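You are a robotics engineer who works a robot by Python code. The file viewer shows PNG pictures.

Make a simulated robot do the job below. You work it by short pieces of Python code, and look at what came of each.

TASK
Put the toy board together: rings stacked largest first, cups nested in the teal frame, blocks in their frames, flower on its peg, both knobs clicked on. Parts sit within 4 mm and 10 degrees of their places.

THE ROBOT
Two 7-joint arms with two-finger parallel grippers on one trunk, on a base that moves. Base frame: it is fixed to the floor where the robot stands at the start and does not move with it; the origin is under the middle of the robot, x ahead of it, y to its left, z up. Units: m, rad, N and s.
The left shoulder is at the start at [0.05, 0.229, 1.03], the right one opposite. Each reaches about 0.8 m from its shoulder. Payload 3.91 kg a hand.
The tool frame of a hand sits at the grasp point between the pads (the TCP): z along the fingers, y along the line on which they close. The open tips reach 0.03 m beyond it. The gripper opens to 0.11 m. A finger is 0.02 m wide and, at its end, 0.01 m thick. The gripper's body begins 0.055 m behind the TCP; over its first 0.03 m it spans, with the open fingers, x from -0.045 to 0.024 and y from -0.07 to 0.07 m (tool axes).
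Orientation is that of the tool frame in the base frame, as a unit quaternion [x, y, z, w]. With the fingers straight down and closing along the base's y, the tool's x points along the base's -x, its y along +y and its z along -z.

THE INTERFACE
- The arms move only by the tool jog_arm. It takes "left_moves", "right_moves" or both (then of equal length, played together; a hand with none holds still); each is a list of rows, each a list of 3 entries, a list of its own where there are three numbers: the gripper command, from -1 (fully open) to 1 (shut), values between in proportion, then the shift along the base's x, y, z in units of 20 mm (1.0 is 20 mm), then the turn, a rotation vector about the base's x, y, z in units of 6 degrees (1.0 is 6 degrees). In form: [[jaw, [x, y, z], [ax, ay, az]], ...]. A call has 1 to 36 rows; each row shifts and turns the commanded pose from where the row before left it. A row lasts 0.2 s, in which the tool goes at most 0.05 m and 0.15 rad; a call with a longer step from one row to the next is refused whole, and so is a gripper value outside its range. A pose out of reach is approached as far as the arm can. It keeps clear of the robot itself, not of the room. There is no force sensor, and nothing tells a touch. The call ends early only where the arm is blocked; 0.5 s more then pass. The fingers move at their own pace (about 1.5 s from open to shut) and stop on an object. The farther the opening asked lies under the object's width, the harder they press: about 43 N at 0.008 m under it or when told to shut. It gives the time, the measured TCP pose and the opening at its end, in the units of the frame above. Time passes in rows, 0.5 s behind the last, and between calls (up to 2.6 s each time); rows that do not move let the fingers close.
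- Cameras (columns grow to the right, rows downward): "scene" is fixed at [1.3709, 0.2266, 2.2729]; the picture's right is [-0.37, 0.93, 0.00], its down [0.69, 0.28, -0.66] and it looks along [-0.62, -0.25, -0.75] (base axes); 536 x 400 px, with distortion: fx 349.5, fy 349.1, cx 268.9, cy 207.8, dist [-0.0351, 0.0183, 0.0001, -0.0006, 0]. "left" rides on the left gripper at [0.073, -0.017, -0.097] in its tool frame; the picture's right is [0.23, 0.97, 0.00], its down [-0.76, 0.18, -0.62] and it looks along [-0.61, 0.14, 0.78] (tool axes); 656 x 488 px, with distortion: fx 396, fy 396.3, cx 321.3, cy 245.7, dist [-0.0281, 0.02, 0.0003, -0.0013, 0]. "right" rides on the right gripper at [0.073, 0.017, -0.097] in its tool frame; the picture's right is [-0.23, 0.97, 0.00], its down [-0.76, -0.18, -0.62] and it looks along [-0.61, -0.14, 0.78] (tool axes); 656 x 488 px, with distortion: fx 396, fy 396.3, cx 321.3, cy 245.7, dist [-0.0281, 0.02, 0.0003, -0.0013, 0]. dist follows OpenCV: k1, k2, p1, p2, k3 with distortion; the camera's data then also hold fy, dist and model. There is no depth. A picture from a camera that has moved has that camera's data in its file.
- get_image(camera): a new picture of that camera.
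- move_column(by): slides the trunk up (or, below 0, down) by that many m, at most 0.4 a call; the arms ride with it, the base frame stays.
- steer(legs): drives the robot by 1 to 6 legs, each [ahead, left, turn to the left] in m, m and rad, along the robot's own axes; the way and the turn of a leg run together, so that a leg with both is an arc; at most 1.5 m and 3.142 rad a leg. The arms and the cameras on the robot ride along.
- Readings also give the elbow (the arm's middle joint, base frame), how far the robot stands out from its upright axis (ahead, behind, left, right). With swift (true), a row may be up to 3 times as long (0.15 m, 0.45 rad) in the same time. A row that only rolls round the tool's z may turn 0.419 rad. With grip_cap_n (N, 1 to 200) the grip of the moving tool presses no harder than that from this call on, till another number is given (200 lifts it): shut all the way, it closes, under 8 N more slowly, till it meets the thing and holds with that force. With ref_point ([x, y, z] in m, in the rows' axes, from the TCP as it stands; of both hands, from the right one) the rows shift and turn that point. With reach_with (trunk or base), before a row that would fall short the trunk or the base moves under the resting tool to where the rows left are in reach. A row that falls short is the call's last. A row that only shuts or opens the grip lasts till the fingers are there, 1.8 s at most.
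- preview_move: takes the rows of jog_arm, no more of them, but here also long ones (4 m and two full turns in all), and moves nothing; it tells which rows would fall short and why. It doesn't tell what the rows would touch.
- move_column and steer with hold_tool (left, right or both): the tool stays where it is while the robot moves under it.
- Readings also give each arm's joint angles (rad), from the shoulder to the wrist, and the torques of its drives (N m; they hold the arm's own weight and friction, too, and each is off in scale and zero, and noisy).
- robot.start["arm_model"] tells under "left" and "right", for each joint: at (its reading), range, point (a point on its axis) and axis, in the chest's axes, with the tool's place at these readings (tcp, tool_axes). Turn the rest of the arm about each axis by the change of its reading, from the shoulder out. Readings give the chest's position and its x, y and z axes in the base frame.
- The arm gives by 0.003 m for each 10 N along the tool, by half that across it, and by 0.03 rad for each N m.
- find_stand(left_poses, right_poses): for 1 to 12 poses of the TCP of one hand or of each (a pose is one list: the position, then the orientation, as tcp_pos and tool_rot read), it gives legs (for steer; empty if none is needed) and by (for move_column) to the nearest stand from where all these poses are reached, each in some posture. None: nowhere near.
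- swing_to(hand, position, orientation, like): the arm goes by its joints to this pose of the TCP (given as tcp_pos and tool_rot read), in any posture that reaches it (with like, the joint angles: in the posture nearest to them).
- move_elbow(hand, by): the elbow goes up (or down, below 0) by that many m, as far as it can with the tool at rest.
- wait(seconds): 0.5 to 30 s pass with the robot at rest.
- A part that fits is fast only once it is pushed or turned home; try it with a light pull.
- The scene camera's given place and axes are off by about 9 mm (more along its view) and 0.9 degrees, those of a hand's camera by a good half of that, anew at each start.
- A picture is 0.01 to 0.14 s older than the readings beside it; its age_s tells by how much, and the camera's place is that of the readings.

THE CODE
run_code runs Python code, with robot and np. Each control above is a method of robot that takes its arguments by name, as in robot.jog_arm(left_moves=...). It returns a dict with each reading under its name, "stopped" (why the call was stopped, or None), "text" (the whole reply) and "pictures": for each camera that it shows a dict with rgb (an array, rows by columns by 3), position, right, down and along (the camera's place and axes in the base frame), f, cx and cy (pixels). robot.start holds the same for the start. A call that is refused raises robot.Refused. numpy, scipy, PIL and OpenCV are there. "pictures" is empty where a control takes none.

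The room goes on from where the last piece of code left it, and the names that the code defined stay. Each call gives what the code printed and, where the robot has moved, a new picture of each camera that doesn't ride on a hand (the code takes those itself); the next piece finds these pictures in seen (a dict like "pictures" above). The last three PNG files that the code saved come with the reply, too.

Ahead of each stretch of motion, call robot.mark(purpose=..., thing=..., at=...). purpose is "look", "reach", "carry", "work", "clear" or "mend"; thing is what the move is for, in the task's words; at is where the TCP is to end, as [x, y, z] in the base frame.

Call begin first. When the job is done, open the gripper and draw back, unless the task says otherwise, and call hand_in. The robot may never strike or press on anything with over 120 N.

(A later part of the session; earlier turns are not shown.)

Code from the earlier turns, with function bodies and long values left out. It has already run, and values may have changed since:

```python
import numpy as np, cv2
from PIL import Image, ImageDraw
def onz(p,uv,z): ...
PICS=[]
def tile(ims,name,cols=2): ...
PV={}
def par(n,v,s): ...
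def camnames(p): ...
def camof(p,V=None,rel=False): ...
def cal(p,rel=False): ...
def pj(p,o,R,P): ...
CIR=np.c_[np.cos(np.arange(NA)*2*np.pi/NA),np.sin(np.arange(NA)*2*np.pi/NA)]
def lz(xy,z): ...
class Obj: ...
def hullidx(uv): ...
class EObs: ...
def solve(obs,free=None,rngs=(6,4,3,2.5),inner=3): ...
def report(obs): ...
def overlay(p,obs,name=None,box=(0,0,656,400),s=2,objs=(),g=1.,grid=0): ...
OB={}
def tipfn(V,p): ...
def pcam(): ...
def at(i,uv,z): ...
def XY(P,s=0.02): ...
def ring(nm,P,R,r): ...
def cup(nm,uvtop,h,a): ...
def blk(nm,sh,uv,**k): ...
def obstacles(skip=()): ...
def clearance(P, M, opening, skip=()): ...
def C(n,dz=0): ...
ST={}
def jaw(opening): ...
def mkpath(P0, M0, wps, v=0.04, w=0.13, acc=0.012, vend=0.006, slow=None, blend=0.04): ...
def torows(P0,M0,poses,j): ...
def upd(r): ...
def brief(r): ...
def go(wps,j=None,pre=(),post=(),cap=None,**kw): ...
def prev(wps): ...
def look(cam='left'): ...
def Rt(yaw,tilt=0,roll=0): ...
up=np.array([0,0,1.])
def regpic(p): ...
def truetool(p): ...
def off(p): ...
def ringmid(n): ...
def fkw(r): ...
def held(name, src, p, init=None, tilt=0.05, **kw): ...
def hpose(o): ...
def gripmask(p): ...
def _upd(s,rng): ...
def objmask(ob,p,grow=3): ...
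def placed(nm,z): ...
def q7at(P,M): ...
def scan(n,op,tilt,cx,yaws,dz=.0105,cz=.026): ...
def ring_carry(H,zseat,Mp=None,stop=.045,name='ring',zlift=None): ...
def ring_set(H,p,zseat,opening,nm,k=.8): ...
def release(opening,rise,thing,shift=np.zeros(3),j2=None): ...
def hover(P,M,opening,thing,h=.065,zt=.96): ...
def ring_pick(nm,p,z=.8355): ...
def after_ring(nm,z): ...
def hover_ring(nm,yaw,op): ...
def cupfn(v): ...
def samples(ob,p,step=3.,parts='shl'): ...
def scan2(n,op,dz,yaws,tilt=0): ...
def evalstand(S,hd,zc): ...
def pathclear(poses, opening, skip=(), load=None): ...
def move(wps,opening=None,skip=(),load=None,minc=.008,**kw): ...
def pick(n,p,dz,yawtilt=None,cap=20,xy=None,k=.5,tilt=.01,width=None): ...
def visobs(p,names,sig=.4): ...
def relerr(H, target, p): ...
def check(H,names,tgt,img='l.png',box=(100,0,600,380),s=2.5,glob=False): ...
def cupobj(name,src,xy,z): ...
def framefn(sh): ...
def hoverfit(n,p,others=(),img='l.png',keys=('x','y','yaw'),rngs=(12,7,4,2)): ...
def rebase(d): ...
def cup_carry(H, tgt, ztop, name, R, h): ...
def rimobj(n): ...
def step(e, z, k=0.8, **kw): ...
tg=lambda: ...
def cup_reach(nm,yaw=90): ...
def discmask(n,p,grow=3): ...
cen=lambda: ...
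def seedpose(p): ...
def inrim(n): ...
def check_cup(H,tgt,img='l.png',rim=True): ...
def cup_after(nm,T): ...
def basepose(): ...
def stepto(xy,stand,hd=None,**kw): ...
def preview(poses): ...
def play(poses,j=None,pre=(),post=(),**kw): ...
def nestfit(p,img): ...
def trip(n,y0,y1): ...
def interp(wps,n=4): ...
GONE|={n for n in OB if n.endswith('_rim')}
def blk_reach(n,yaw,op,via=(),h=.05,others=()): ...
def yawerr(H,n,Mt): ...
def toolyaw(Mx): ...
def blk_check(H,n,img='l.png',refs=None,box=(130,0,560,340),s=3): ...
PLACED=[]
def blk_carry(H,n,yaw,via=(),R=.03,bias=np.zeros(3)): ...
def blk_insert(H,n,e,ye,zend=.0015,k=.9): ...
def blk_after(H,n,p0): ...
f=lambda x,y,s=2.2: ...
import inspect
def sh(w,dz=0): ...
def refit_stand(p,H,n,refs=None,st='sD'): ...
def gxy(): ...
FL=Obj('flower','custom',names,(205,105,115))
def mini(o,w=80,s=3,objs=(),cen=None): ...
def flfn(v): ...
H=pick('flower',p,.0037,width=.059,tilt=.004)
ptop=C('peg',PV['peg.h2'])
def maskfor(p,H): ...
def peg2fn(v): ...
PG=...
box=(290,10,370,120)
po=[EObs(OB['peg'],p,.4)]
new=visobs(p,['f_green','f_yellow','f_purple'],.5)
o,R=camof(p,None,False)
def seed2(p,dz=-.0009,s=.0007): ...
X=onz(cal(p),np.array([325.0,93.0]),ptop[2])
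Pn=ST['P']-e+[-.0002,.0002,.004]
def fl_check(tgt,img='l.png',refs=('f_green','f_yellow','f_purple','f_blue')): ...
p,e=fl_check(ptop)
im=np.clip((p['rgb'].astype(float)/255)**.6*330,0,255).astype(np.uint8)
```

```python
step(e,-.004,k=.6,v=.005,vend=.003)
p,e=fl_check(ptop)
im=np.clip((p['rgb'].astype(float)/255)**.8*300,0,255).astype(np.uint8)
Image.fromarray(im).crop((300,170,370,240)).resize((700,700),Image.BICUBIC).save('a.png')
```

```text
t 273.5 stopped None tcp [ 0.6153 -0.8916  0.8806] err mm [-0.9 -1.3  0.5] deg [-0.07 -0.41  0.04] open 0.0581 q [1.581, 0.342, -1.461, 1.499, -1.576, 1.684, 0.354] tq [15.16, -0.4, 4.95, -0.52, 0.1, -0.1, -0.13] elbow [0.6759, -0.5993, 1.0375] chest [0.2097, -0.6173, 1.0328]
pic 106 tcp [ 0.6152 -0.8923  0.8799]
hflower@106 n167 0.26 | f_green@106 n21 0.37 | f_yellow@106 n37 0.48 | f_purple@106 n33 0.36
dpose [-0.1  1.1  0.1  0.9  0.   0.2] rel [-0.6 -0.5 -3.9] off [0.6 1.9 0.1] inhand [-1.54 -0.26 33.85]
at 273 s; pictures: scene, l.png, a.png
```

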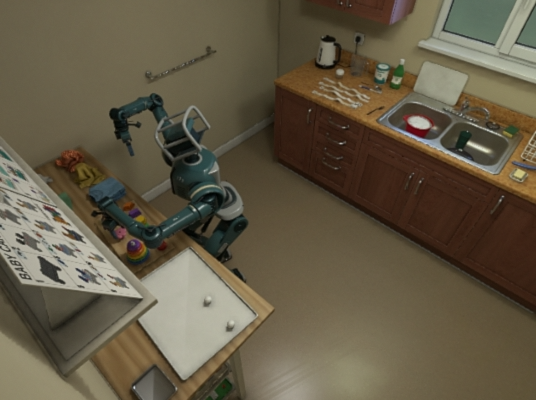

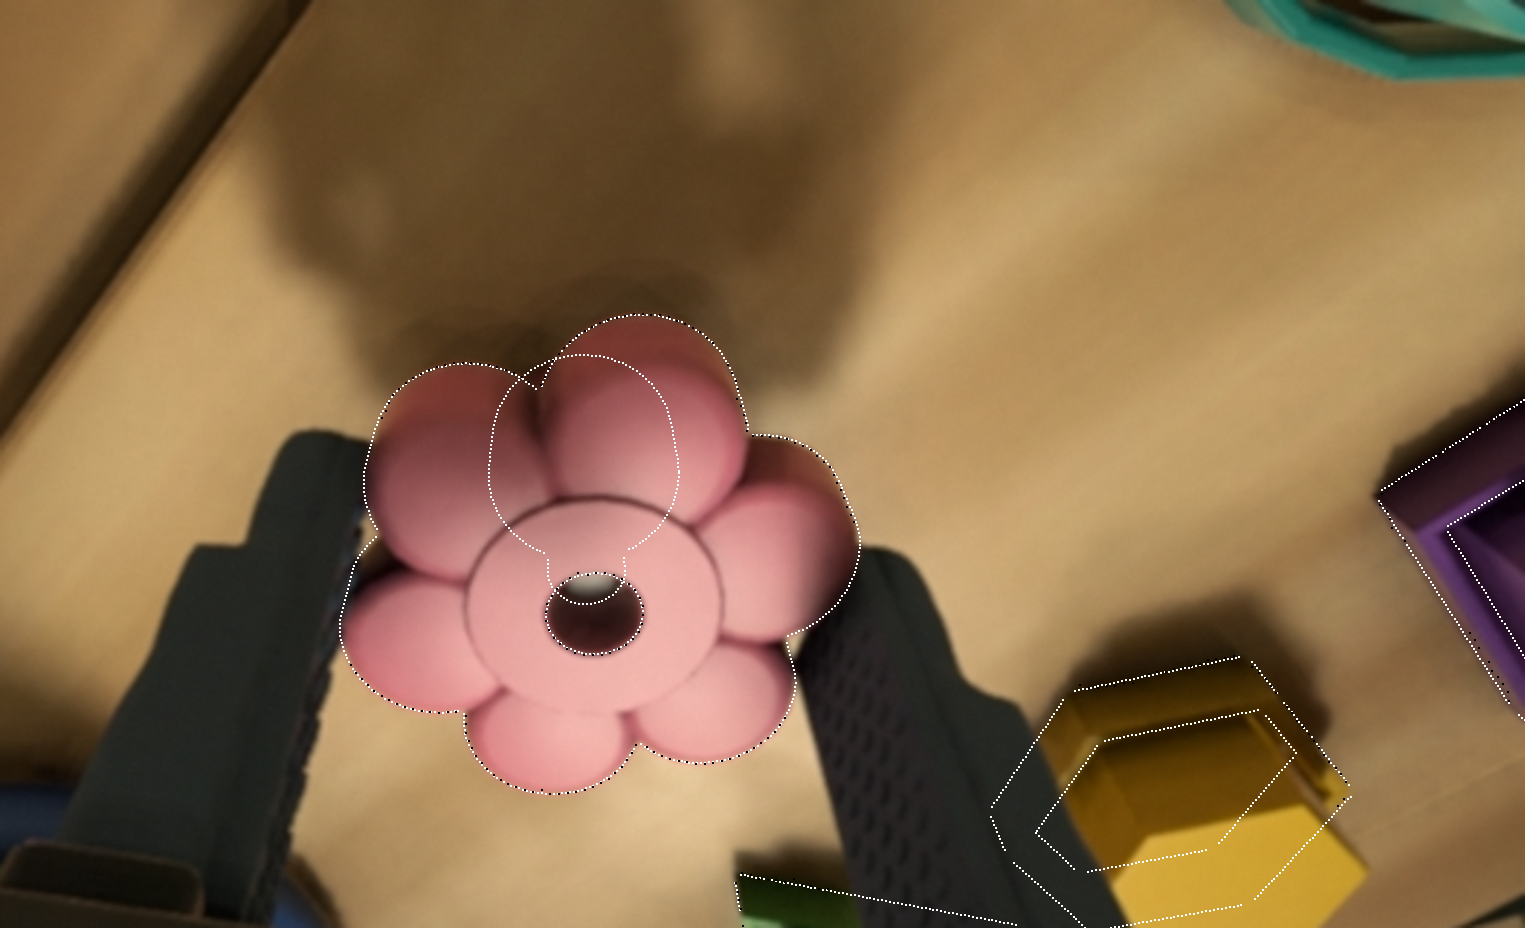

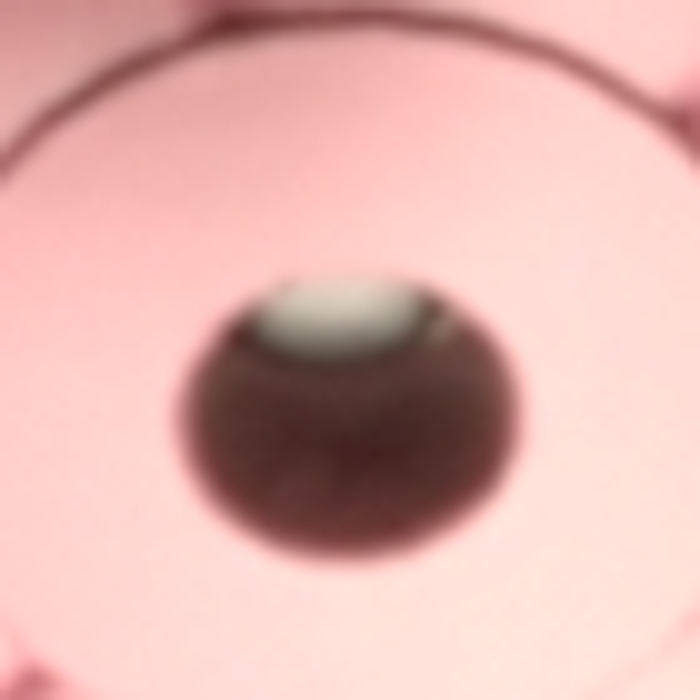

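```python
seat=C('peg',PV['peg.h']);e2=e+ptop-seat
step(e2,.0008,k=.6,v=.007,vend=.003)
p,e=fl_check(seat)
im=np.clip((p['rgb'].astype(float)/255)**.8*300,0,255).astype(np.uint8)
Image.fromarray(im).crop((290,170,380,260)).resize((900,900),Image.BICUBIC).save('a.png')
```

```text
t 274.6 stopped None tcp [ 0.615  -0.8913  0.8604] err mm [-1.5 -1.3  1.1] deg [-0.07 -0.25 -0.12] open 0.0581 q [1.546, 0.346, -1.48, 1.503, -1.604, 1.651, 0.351] tq [15.41, 0.87, 5.16, -0.48, -0.14, -0.24, -0.1] elbow [0.6792, -0.5975, 1.029] chest [0.2095, -0.617, 1.0329]
pic 107 tcp [ 0.6149 -0.8913  0.8609]
hflower@107 n168 0.22 | f_green@107 n13 0.41 | f_yellow@107 n34 0.66 | f_purple@107 n18 0.32
dpose [ 1.2 -0.6 -1.2  0.7 -0.4  0.9] rel [ 0.3 -1.4  1.3] off [-0.   3.  -0.4] inhand [-1.45 -0.23 33.76]
at 275 s; pictures: scene, l.png, a.png
```

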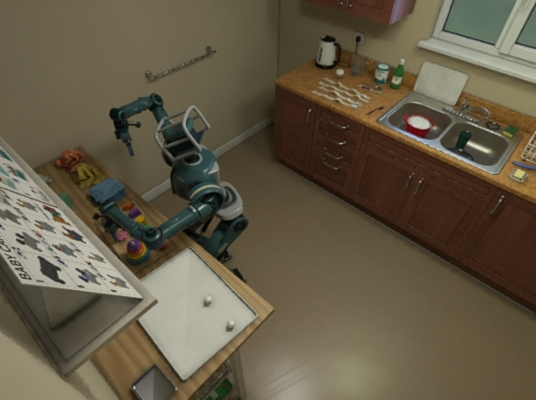

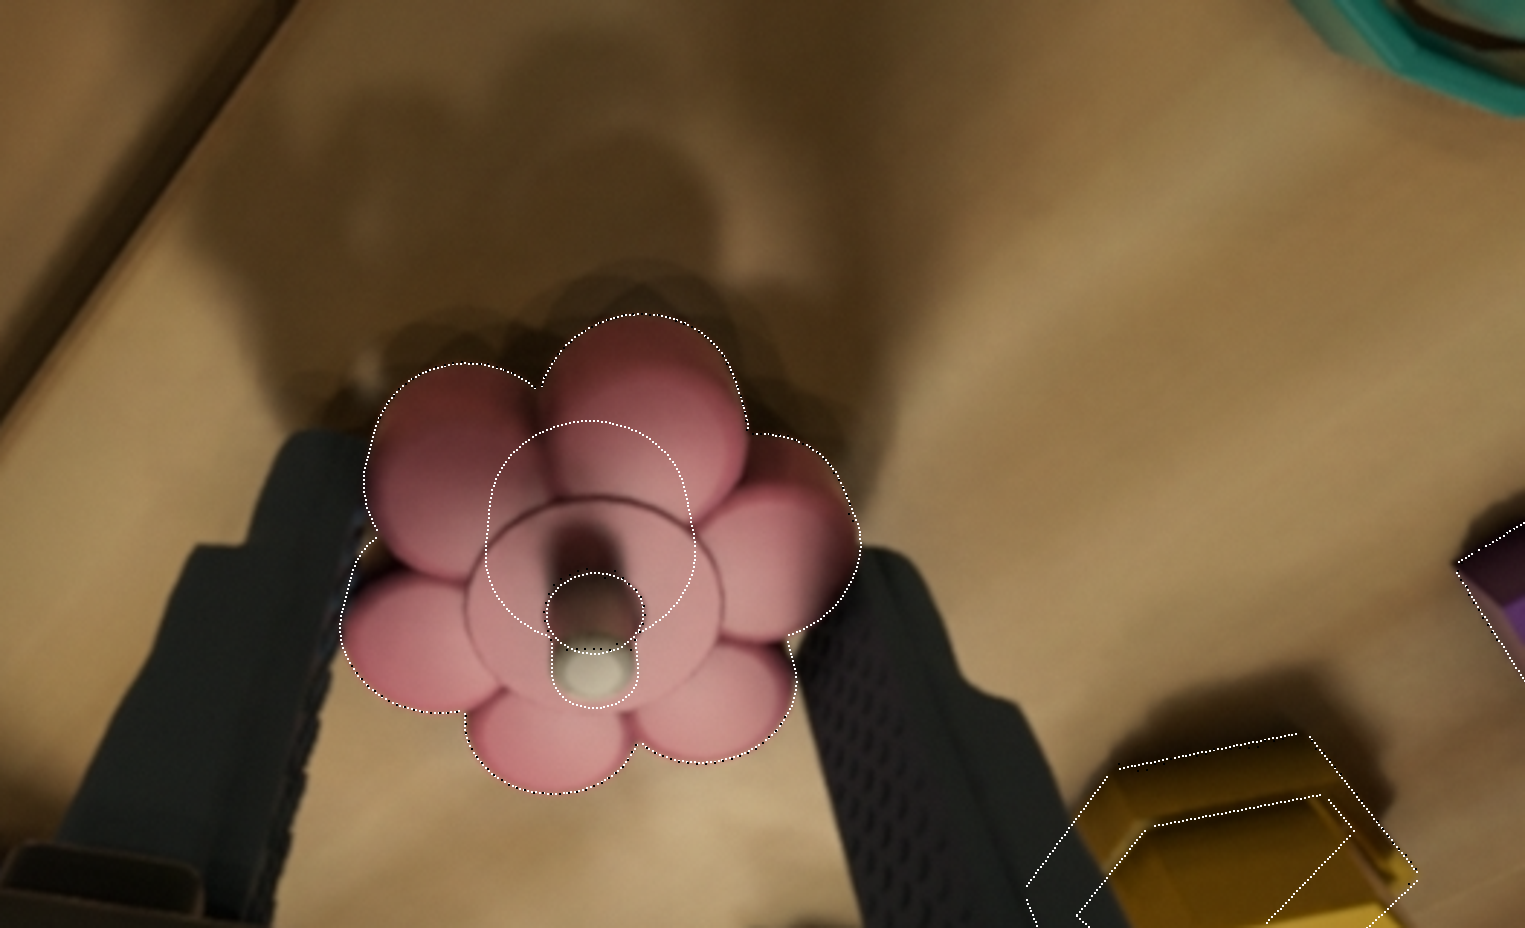

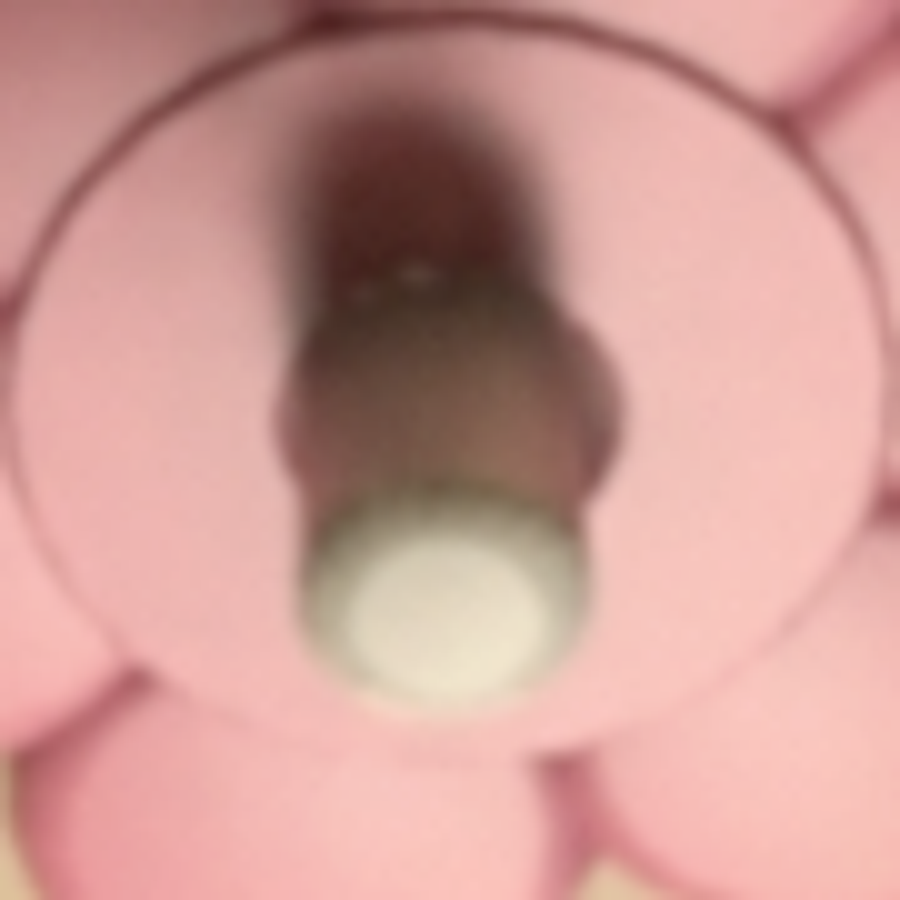

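```python
p0=p
release(.071,.045,'flower')
p=look();seed2(p,dz=-.001)
T,Mt=truetool(p0);b,Rb=hpose(H);Rw=Mt@Rb
nm=dict(FL.names);nm.update(x=par('p_flower.x',PV['peg.x'],.001),y=par('p_flower.y',PV['peg.y'],.001),z=par('p_flower.z',seat[2],.001),yaw=par('p_flower.yaw',np.arctan2(Rw[1,0],Rw[0,0]),.05))
PF=Obj('p_flower','custom',nm,FL.col);PF.fn=flfn;OB['p_flower']=PF
p['xm']=np.zeros((488,656),bool)
for m in PLACED:
    if len(samples(OB[m],p,50,'')[1]): p['xm']=p['xm']|objmask(OB[m],p,4)
new=visobs(p,['f_green','f_yellow','f_purple'],.5);solve(new,free=lambda m:m.startswith('p%d_'%p['id']),rngs=(5,3,2))
t=[EObs(PF,p,.5,parts='s')];solve(t,free=lambda m:m.startswith('p_flower.'),rngs=(4,2,2));report(new+t)
print('flower from seat',((C('p_flower')-seat)*1000).round(1),'yaw',(np.degrees(PV['p_flower.yaw'])+26.9+30)%60-30)
overlay(p,new+t,'l.png',box=(130,0,656,320),s=2.9,objs=[OB['peg']]);pfl=p
ims=[];KV=[]
for n in ('k1','k2'):
    for i,q in enumerate(PICS):
        if 'tp' not in q: continue
        o,R=camof(q,None,False);X=C(n,.017);c=(X-o)@R
        if c[2]<.02: continue
        uv=pj(q,o,R,X[None])[0];dd=X-o
        if 30<uv[0]<626 and 25<uv[1]<290 and np.linalg.norm(dd)<.45:
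            print(len(ims),n,i,uv.round(),np.linalg.norm(dd).round(3),'angle',np.degrees(np.arctan2(np.hypot(*dd[:2]),-dd[2])).round());u,v=uv.round().astype(int);w=int(12/c[2]*1.2)
            ims.append(Image.fromarray(q['rgb']).crop((u-w,v-w,u+w,v+w)).resize((300,300),Image.BICUBIC));KV.append((n,i))
tile(ims[:30],'b.png',6)
```

```text
t 276.1 stopped None tcp [ 0.6149 -0.8922  0.9054] err mm [-1.6 -2.2  1.1] deg [ 0.01 -0.16  0.37] open 0.0708 q [1.618, 0.335, -1.435, 1.482, -1.543, 1.726, 0.358] tq [16.42, 0.2, 5.21, -1.52, -0.26, -0.19, -0.13] elbow [0.6765, -0.6006, 1.0478] chest [0.2095, -0.617, 1.0328]
pic 108 tcp [ 0.6157 -0.8916  0.9053]
f_green@108 n28 0.25 | f_yellow@108 n30 0.47 | f_purple@108 n61 0.38 | p_flower@108 n157 0.19
flower from seat [-0.5 -0.2  1. ] yaw 0.14424976214010599
0 k1 24 [587.  79.] 0.218 angle 36.0
1 k1 62 [267. 220.] 0.256 angle 36.0
2 k1 63 [259. 275.] 0.215 angle 44.0
3 k1 98 [226.  61.] 0.133 angle 18.0
4 k2 20 [542.  25.] 0.197 angle 28.0
5 k2 50 [284. 235.] 0.248 angle 38.0
6 k2 80 [ 86. 274.] 0.279 angle 51.0
7 k2 92 [ 97. 143.] 0.219 angle 37.0
8 k2 93 [ 39. 203.] 0.179 angle 47.0
at 276 s; pictures: scene, l.png, b.png
```

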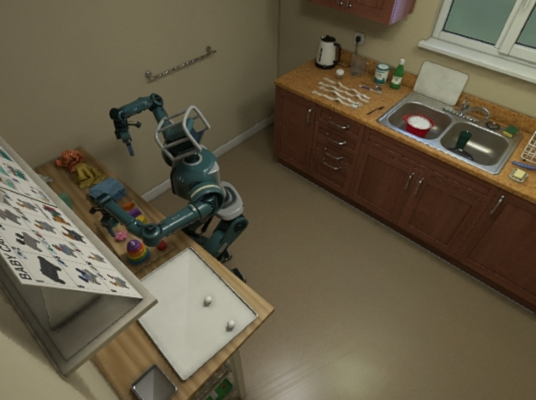

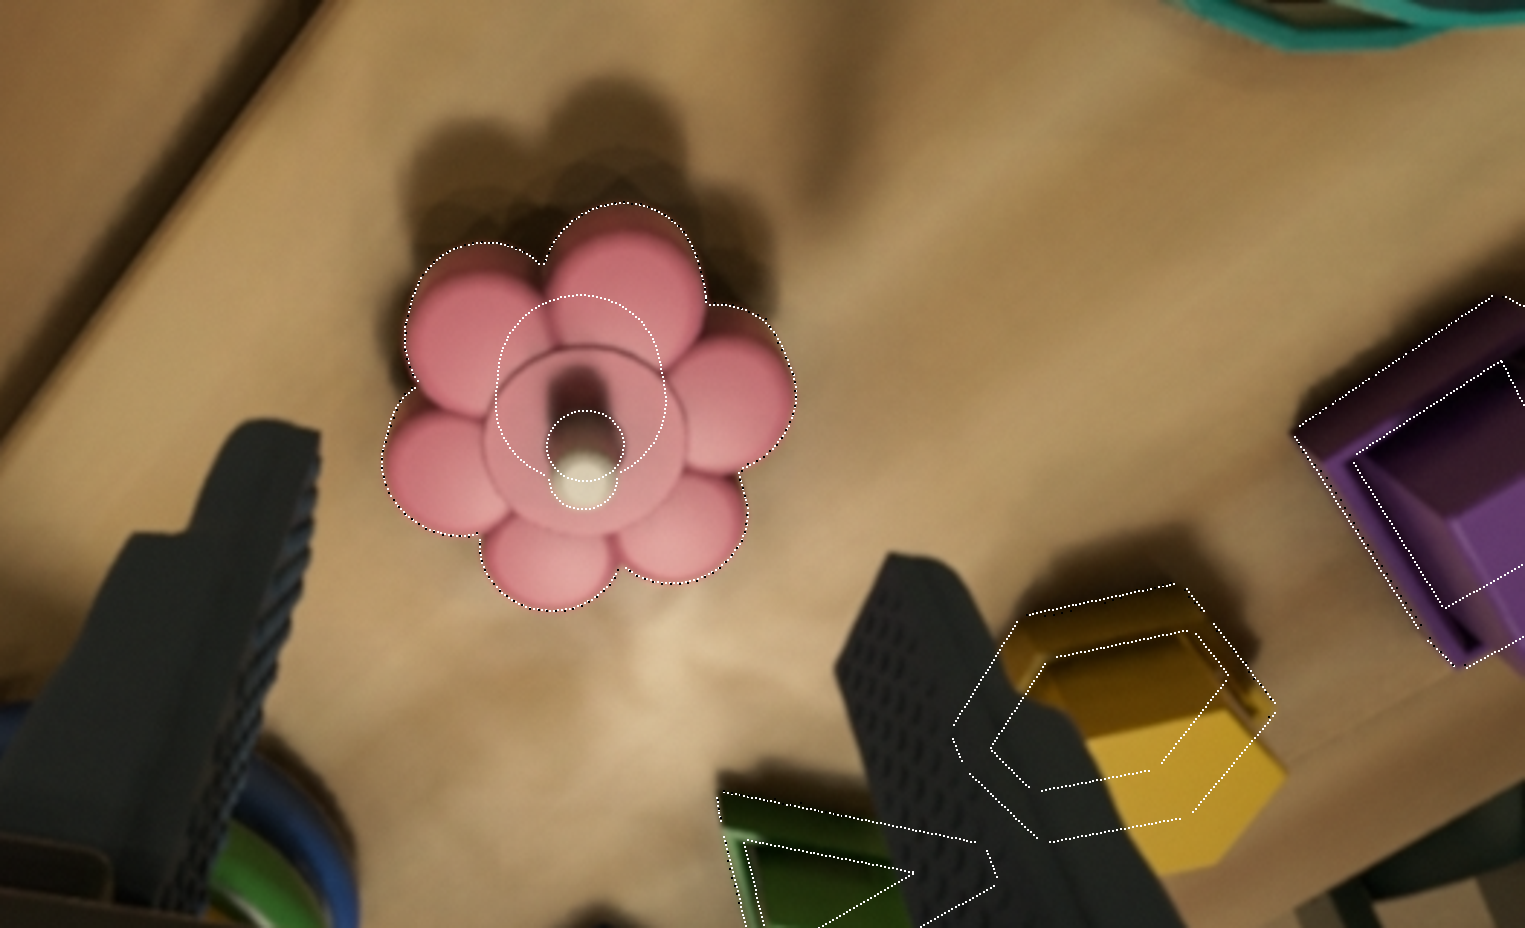

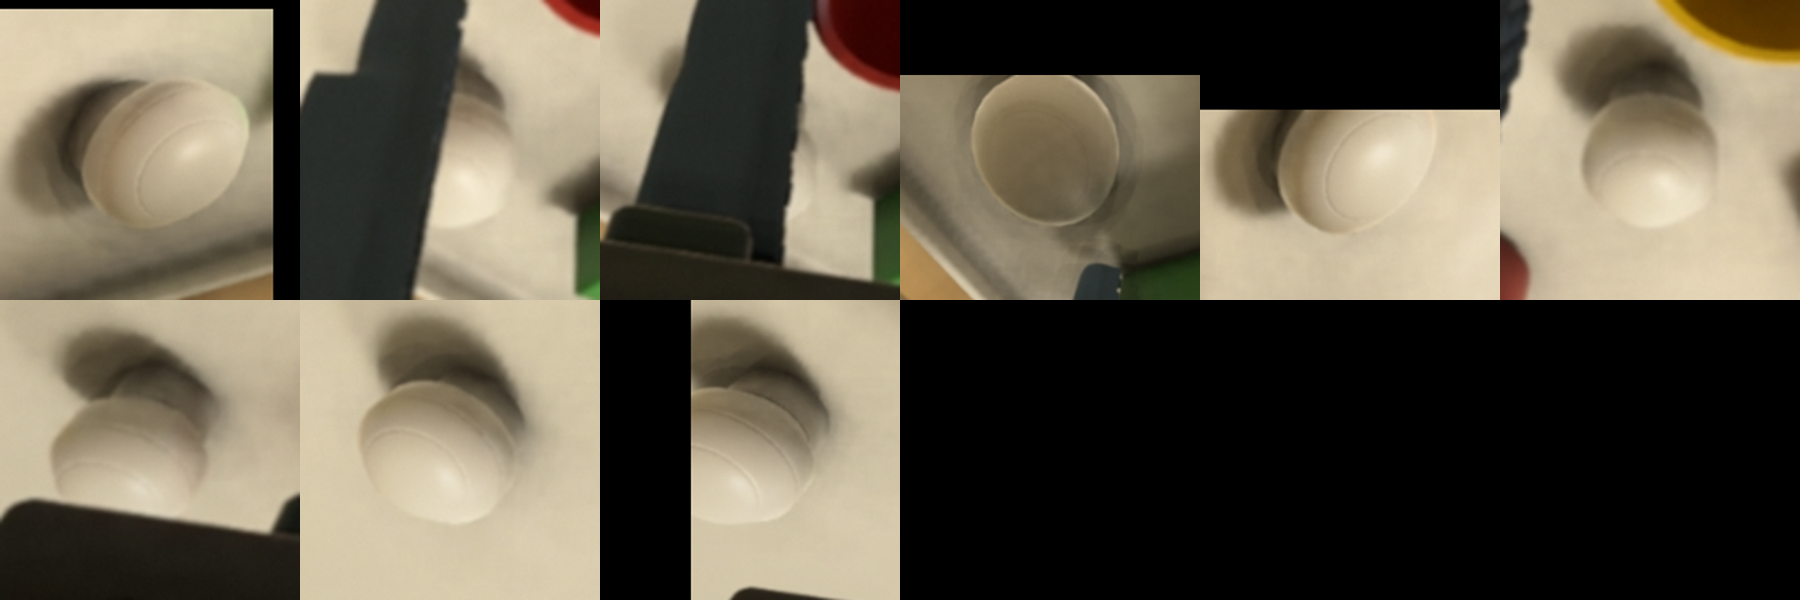

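```python
def enh(q,n,dz=.017,k=1.0,size=520,X=None):
    o,R=camof(q,None,False);X=C(n,dz) if X is None else X;c=(X-o)@R;u,v=pj(q,o,R,X[None])[0].round().astype(int);w=int(12/c[2]*k)
    u=int(np.clip(u,w,656-w));v=int(np.clip(v,w,488-w));a=q['rgb'][v-w:v+w,u-w:u+w].astype(float)
    g=a.mean(2);bl=cv2.GaussianBlur(a,(0,0),6);a=a+1.2*(cv2.GaussianBlur(a,(0,0),.8)-bl)
    lo,hi=np.percentile(a,(2,99.5));return Image.fromarray(np.clip((a-lo)/(hi-lo)*255,0,255).astype(np.uint8)).resize((size,size),Image.BICUBIC)
tile([enh(PICS[i],n) for n,i in (('k2',80),('k2',92),('k2',93),('k2',50),('k1',24),('k1',98))],'a.png',3)
```

```text
at 276 s; pictures: a.png
```

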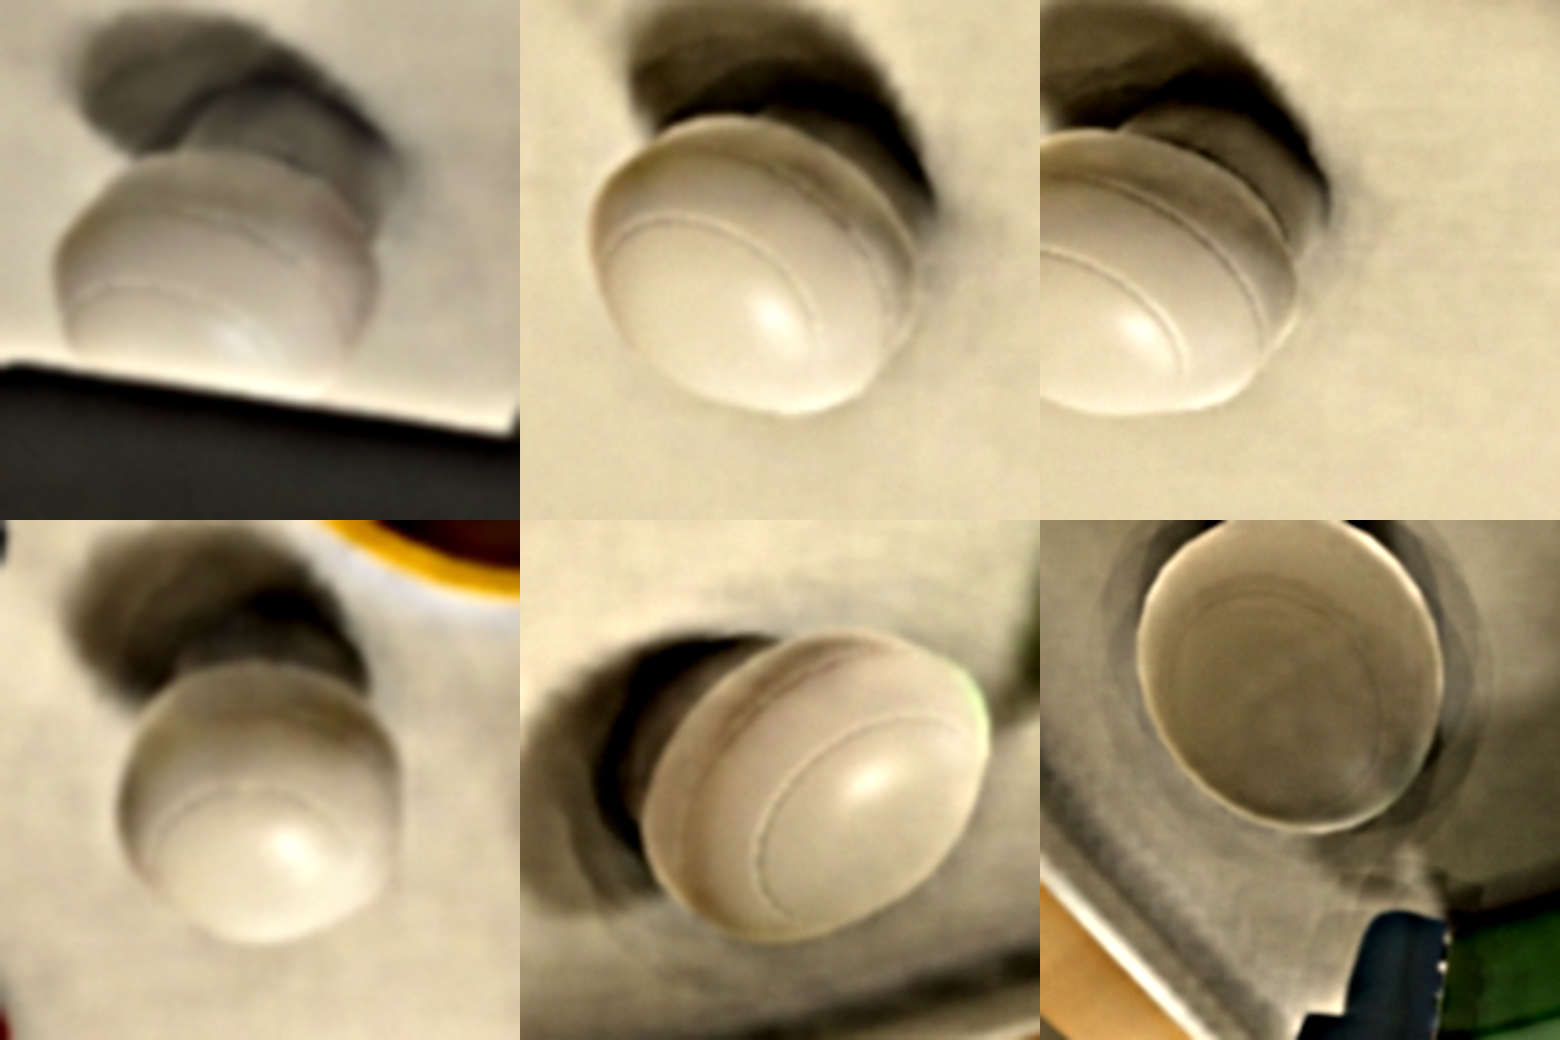

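```python
from scipy.optimize import least_squares
def enhbox(q,n,dz=.017,k=1.0,X=None):
    o,R=camof(q,None,False);X=C(n,dz) if X is None else X;c=(X-o)@R;u,v=pj(q,o,R,X[None])[0].round().astype(int);w=int(12/c[2]*k)
    return int(np.clip(u,w,656-w)),int(np.clip(v,w,488-w)),w
KD=[('k2',80,dict(base=[(200,115),(230,92),(270,88),(310,102),(350,130),(378,165)],sil=[(135,158),(100,190),(65,235),(54,275),(62,315),(180,150),(250,155),(320,185),(355,225),(376,270),(372,310),(355,350)],eq=[(200,212),(260,235),(310,270)],upr=[(80,300),(130,286),(190,296),(240,325)])),
('k2',92,dict(sil=[(70,230),(80,190),(110,160),(150,132),(200,116),(250,122),(300,147),(350,195),(385,250),(398,295),(385,335),(355,372),(330,398),(280,414),(220,405),(160,385),(115,345),(85,290)],upr=[(88,255),(110,227),(150,219),(200,230),(250,260),(285,300),(300,335)],eq=[(240,165),(290,195),(335,240),(362,290)],base=[(260,108),(310,118),(355,150),(390,195)])),
('k2',93,dict(eq=[(60,182),(100,196),(150,232),(195,280),(220,330)],upr=[(10,252),(60,270),(110,310),(140,355)],sil=[(10,135),(60,131),(120,143),(180,178),(225,225),(252,275),(255,315),(230,355),(195,392),(140,411),(80,415),(20,404)],base=[(110,112),(150,104),(200,118),(245,155),(272,200)])),
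('k2',50,dict(sil=[(118,295),(128,245),(150,205),(190,165),(250,141),(310,148),(360,180),(390,230),(402,280),(398,330),(380,370),(330,405),(270,424),(210,412),(160,375),(130,335)],upr=[(160,315),(190,282),(240,268),(295,275),(345,312)])),
('k1',24,dict(sil=[(124,310),(135,260),(170,205),(220,158),(280,122),(330,111),(385,122),(440,148),(465,180),(470,230),(445,295),(400,350),(330,400),(260,423),(200,410),(150,370)],upr=[(240,370),(240,320),(265,268),(310,228),(370,199),(425,198)],eq=[(163,300),(185,240),(230,190),(290,140)])),
('k1',98,dict(sil=[(98,130),(110,80),(150,32),(210,3),(290,3),(350,40),(388,100),(402,165),(392,225),(355,280),(280,311),(210,298),(150,255),(112,190)]))]
KO=[]
for n,i,d in KD:
    u,v,w=enhbox(PICS[i],n);KO.append((n,i,{k:np.array(a)*2*w/520+[u-w-.5,v-w-.5] for k,a in d.items()},camof(PICS[i],None,False),(u,v,w)))
C96=np.c_[np.cos(np.arange(120)*np.pi/60),np.sin(np.arange(120)*np.pi/60)]
def sd(poly_,pts):
    c=poly_.astype(np.float32).reshape(-1,1,2)*100
    return np.array([cv2.pointPolygonTest(c,(float(a*100),float(b*100)),True)/100 for a,b in pts])
x0=np.array([769.1,-300.2,835.9,-154.8, 11,13,14,15.5,22,11.5,31,5,35]+[0]*18,float)
def kres(x,draw=False):
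    rn,r1,z1,r2,z2,r3,z3,r4,z4=x[4:13]/1000;out=[];ims=[]
    for k,(n,i,d,(o,R),bx) in enumerate(KO):
        c=np.r_[(x[0:2] if n=='k2' else x[2:4])/1000,PV['zt2']]+x[13+3*k:16+3*k]/1000
        ring=lambda r,z:pj(PICS[i],o,R,lz(C96*r,z)+c)
        g=dict(base=ring(rn,0),eq=ring(r2,z2),upr=ring(r3,z3));al=np.vstack([ring(r1,z1),g['eq'],g['upr'],ring(r4,z4)]);g['sil']=al[hullidx(al)]
        for kk,pts in d.items(): out+=list(sd(g[kk],pts)/(1. if kk=='base' else .5))
        if draw:
            im=enh(PICS[i],n);dr=ImageDraw.Draw(im);u,v,w=bx
            for kk in g:
                for a,b in (g[kk]-[u-w-.5,v-w-.5])*520/(2*w): dr.ellipse((a-1,b-1,a+1,b+1),fill=(255,0,0))
            ims.append(im)
    if draw: tile(ims,'a.png',3)
    return np.r_[out,x[13:]/.8,(x[4:13]-x0[4:13])/4]
from PIL import ImageDraw
s=least_squares(kres,x0,diff_step=None,x_scale=1,loss='soft_l1',jac=lambda x:np.array([(kres(x+np.eye(len(x))[i]*.03)-kres(x-np.eye(len(x))[i]*.03))/.06 for i in range(len(x))]).T)
print(s.x.round(1));print(np.sqrt(np.diag(np.linalg.inv(s.jac.T@s.jac)))[:13].round(2),np.sqrt((s.fun**2).mean()));kres(s.x,True);KX=s.x
```

```text
[ 770.8 -299.5  835.5 -154.6   11.5   15.8   15.2   16.    24.3   11.    31.2    5.    35.     1.7    0.2    0.6   -0.1    0.1   -0.8    0.1   -0.3    0.8
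   -1.8   -0.    -0.1   -0.1    0.4    0.6    0.1   -0.4    0.1]
[0.62 0.73 0.58 0.79 0.41 0.11 0.61 0.08 0.55 0.08 0.54 4.   4.  ] 1.303435978439809
at 276 s; pictures: a.png
```

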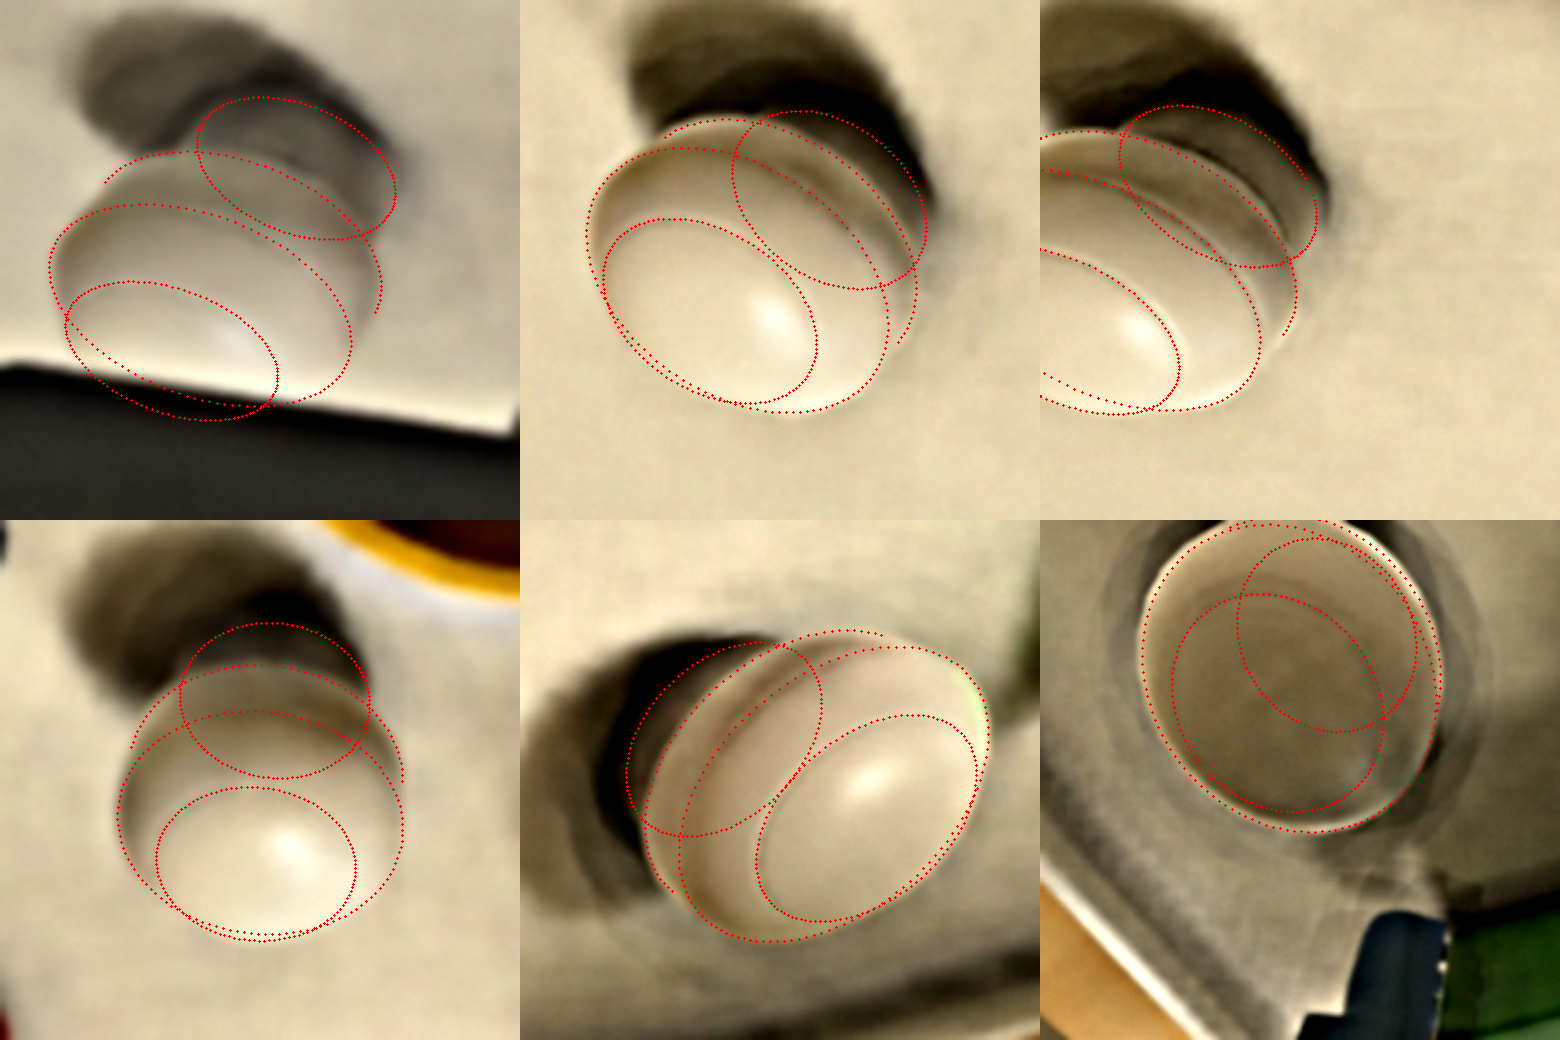

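```python
x0=np.r_[KX[:13],np.zeros(18),13,10.]
def kres(x,draw=False):
    rn,r1,z1,r2,z2,r3,z3,r4,z4=x[4:13]/1000;r0,z0=x[31:33]/1000;out=[];ims=[]
    for k,(n,i,d,(o,R),bx) in enumerate(KO):
        c=np.r_[(x[0:2] if n=='k2' else x[2:4])/1000,PV['zt2']]+x[13+3*k:16+3*k]/1000
        ring=lambda r,z:pj(PICS[i],o,R,lz(C96*r,z)+c)
        g=dict(base=ring(rn,0),eq=ring(r2,z2),upr=ring(r3,z3));al=np.vstack([ring(r0,z0),ring(r1,z1),g['eq'],g['upr'],ring(r4,z4)]);g['sil']=al[hullidx(al)]
        for kk,pts in d.items(): out+=list(sd(g[kk],pts)/(1. if kk=='base' else .5))
        if draw:
            im=enh(PICS[i],n);dr=ImageDraw.Draw(im);u,v,w=bx
            for kk in g:
                for a,b in (g[kk]-[u-w-.5,v-w-.5])*520/(2*w): dr.ellipse((a-1,b-1,a+1,b+1),fill=(255,0,0))
            ims.append(im)
    if draw: tile(ims,'a.png',3)
    return np.r_[out,x[13:31]/.8,(x[4:13]-x0[4:13])/4,(x[31:]-x0[31:])/3]
xi=np.r_[KX,13.5,10.]
s=least_squares(kres,xi,x_scale=1,loss='soft_l1',jac=lambda x:np.array([(kres(x+np.eye(len(x))[i]*.03)-kres(x-np.eye(len(x))[i]*.03))/.06 for i in range(len(x))]).T)
print(s.x.round(1));print(np.sqrt(np.diag(np.linalg.inv(s.jac.T@s.jac))).round(2),np.sqrt((s.fun**2).mean()));kres(s.x,True);KX=s.x
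M1=ST['M']
for kn,top,zc in (('k2',C('peg',.0262),.915),('k1',np.r_[C('cone')[:2],.920],.99)):
    K=C(kn,.039)
    w=[(np.array([.572,-.76,.915]),M1),(np.array([.615,-.6,.92]),M1),(K+up*.07,M1),(K,M1),(K+up*.07,M1)]+([(np.array([.615,-.6,.92]),M1),(np.array([.572,-.76,.915]),M1)] if kn=='k2' else [(np.array([.71,-.62,.99]),M1)])+[(top+up*.07,M1),(top+up*.03,M1),(top+up*.11,M1)]
    print(kn,preview(interp(w)))
```

```text
[ 770.8 -299.6  835.6 -154.7   11.5   15.9   15.5   16.    24.4   11.    31.2    5.    35.     1.7    0.2    0.5   -0.1    0.1   -0.8    0.1   -0.3    0.9
   -1.8   -0.1   -0.1   -0.     0.4    0.5    0.    -0.4    0.1   10.7    9.6]
[0.61 0.72 0.58 0.78 0.41 0.11 0.62 0.08 0.55 0.08 0.53 4.   4.   0.71 0.65 0.69 0.57 0.55 0.72 0.57 0.58 0.61 0.64 0.58 0.65 0.58 0.72 0.69 0.58 0.72 0.51
 1.91 1.95] 1.2476059593720117
k2 True
k1 True
at 276 s; pictures: scene, a.png
```

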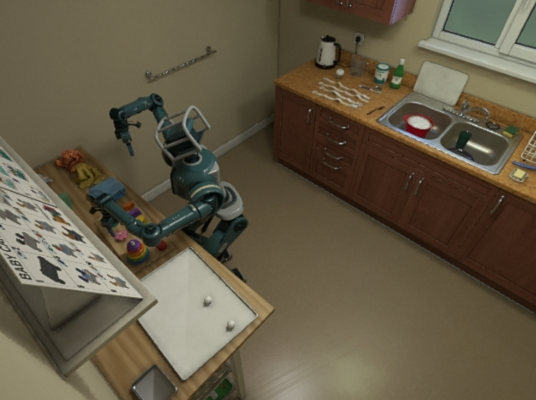

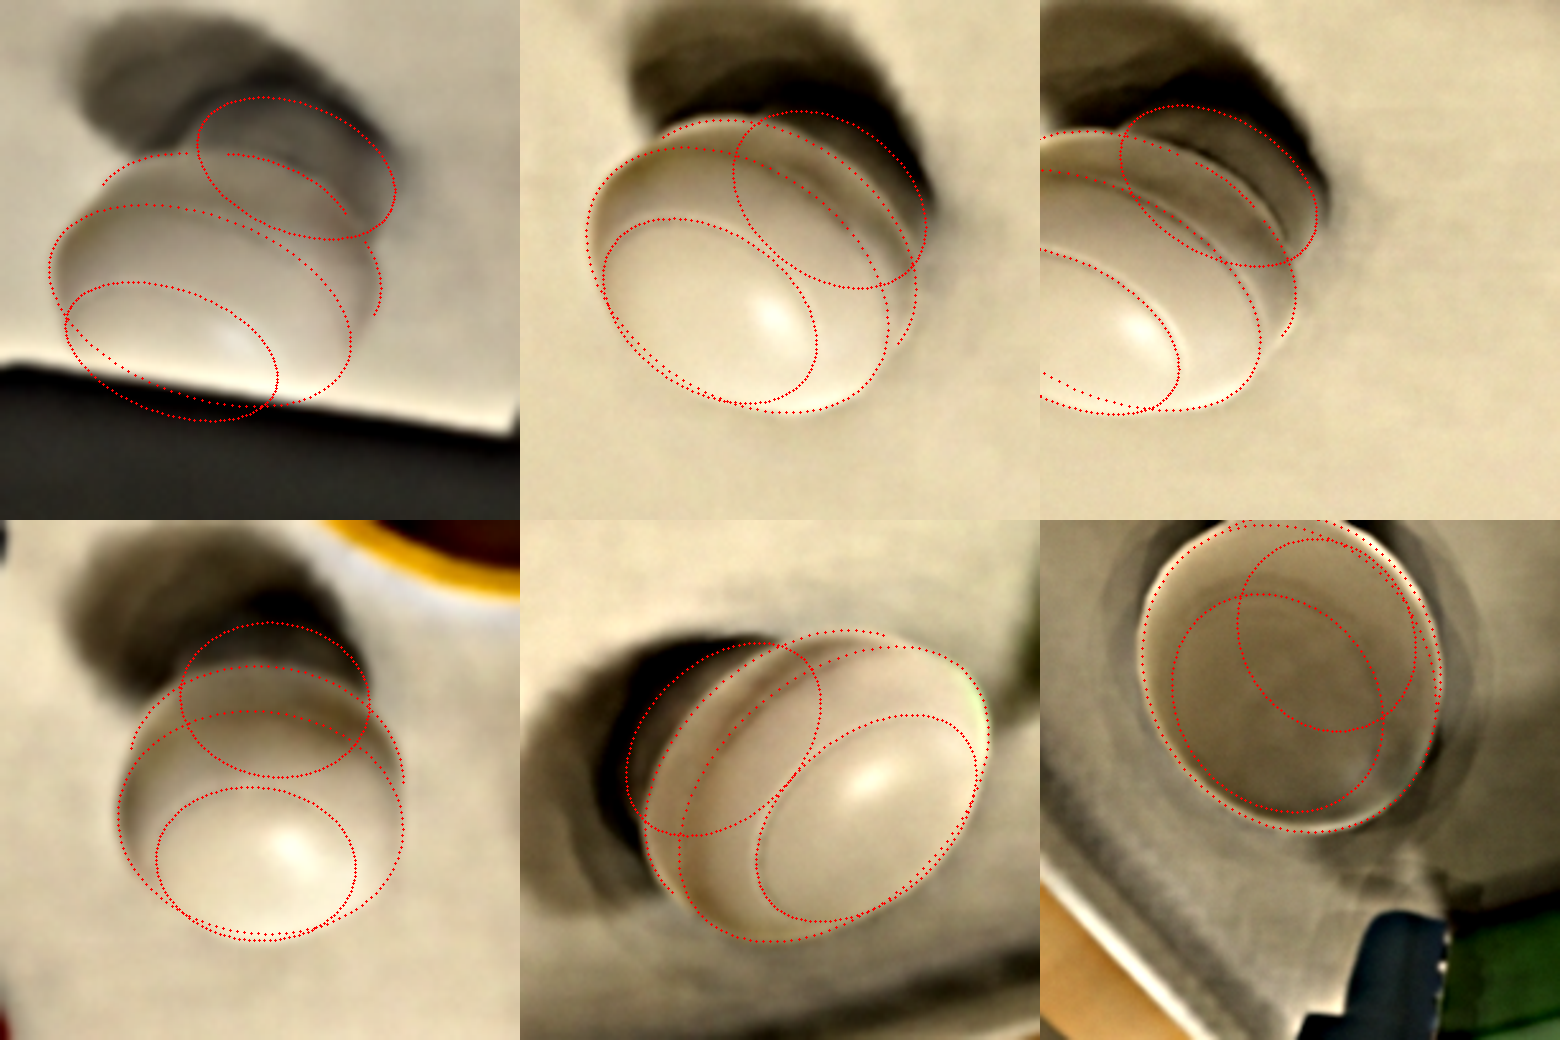

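```python
def knfn(v):
    return [lz(CIR*v['rn'],0),lz(CIR*v['rn'],.0105),lz(CIR*v['r'],v['z1']),lz(CIR*v['r'],v['z2']),lz(CIR*v['r3'],v['z3']),lz(CIR*.005,.0335)],[[0,1],[1,2,3,4,5]],[],[]
def knfn_ball(v):
    L=knfn(v)[0];return L,[[1,2,3,4,5]],[],[]
kp=dict(rn=par('kn.rn',.0115,.0004),r=par('kn.r',.016,.0002),z1=par('kn.z1',.0153,.0005),z2=par('kn.z2',.0244,.0005),r3=par('kn.r3',.011,.0002),z3=par('kn.z3',.0312,.0005))
for n,xy in (('k2',KX[0:2]),('k1',KX[2:4])):
    o=Obj(n,'custom',dict(x=par(n+'.x',xy[0]/1000,.003),y=par(n+'.y',xy[1]/1000,.003),z='zt2',**kp),None);o.fn=knfn_ball;OB[n]=o
Mx=ST['M'];P=C('k2',.039);robot.mark(purpose='reach',thing='knob for the flower',at=P.tolist())
move([(np.array([.57,-.77,.92]),Mx),(np.array([.61,-.61,.925]),Mx),(np.r_[P[:2]+[-.012,-.018],.918],Mx),(P+up*.048,Mx)],.052,blend=[.06,.08,.03],minc=.012)
p=look();seed2(p,dz=0);new=hoverfit('k2',p,[],rngs=(9,6,3,2))
enh(p,'k2',size=700).save('a.png')
```

```text
clear (0.0186, 's_red', 5, 19)
t 280.2 stopped None tcp [ 0.7688 -0.2991  0.8897] err mm [-2.   0.5 -0.1] deg [-0.17  0.16  0.44] open 0.0517 q [1.506, 2.0, -1.372, 1.775, -1.513, 1.703, -1.014] tq [1.39, 0.83, 5.34, -0.56, -0.35, -0.25, -0.07] elbow [0.4967, -0.1788, 1.0347] chest [0.2085, -0.6163, 1.0294]
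pic 109 tcp [ 0.7685 -0.2986  0.8899]
k2@109 n79 0.40
k2        x=770.0(0.1) y=-300.5(0.1) z=802.8(0.4) rn=11.5(0.0) r=16.0(0.0) z1=15.3(0.0) z2=24.4(0.0) r3=11.0(0.0) z3=31.2(0.0)
off [0.0015 0.0002 0.    ]
at 280 s; pictures: scene, l.png, a.png
```

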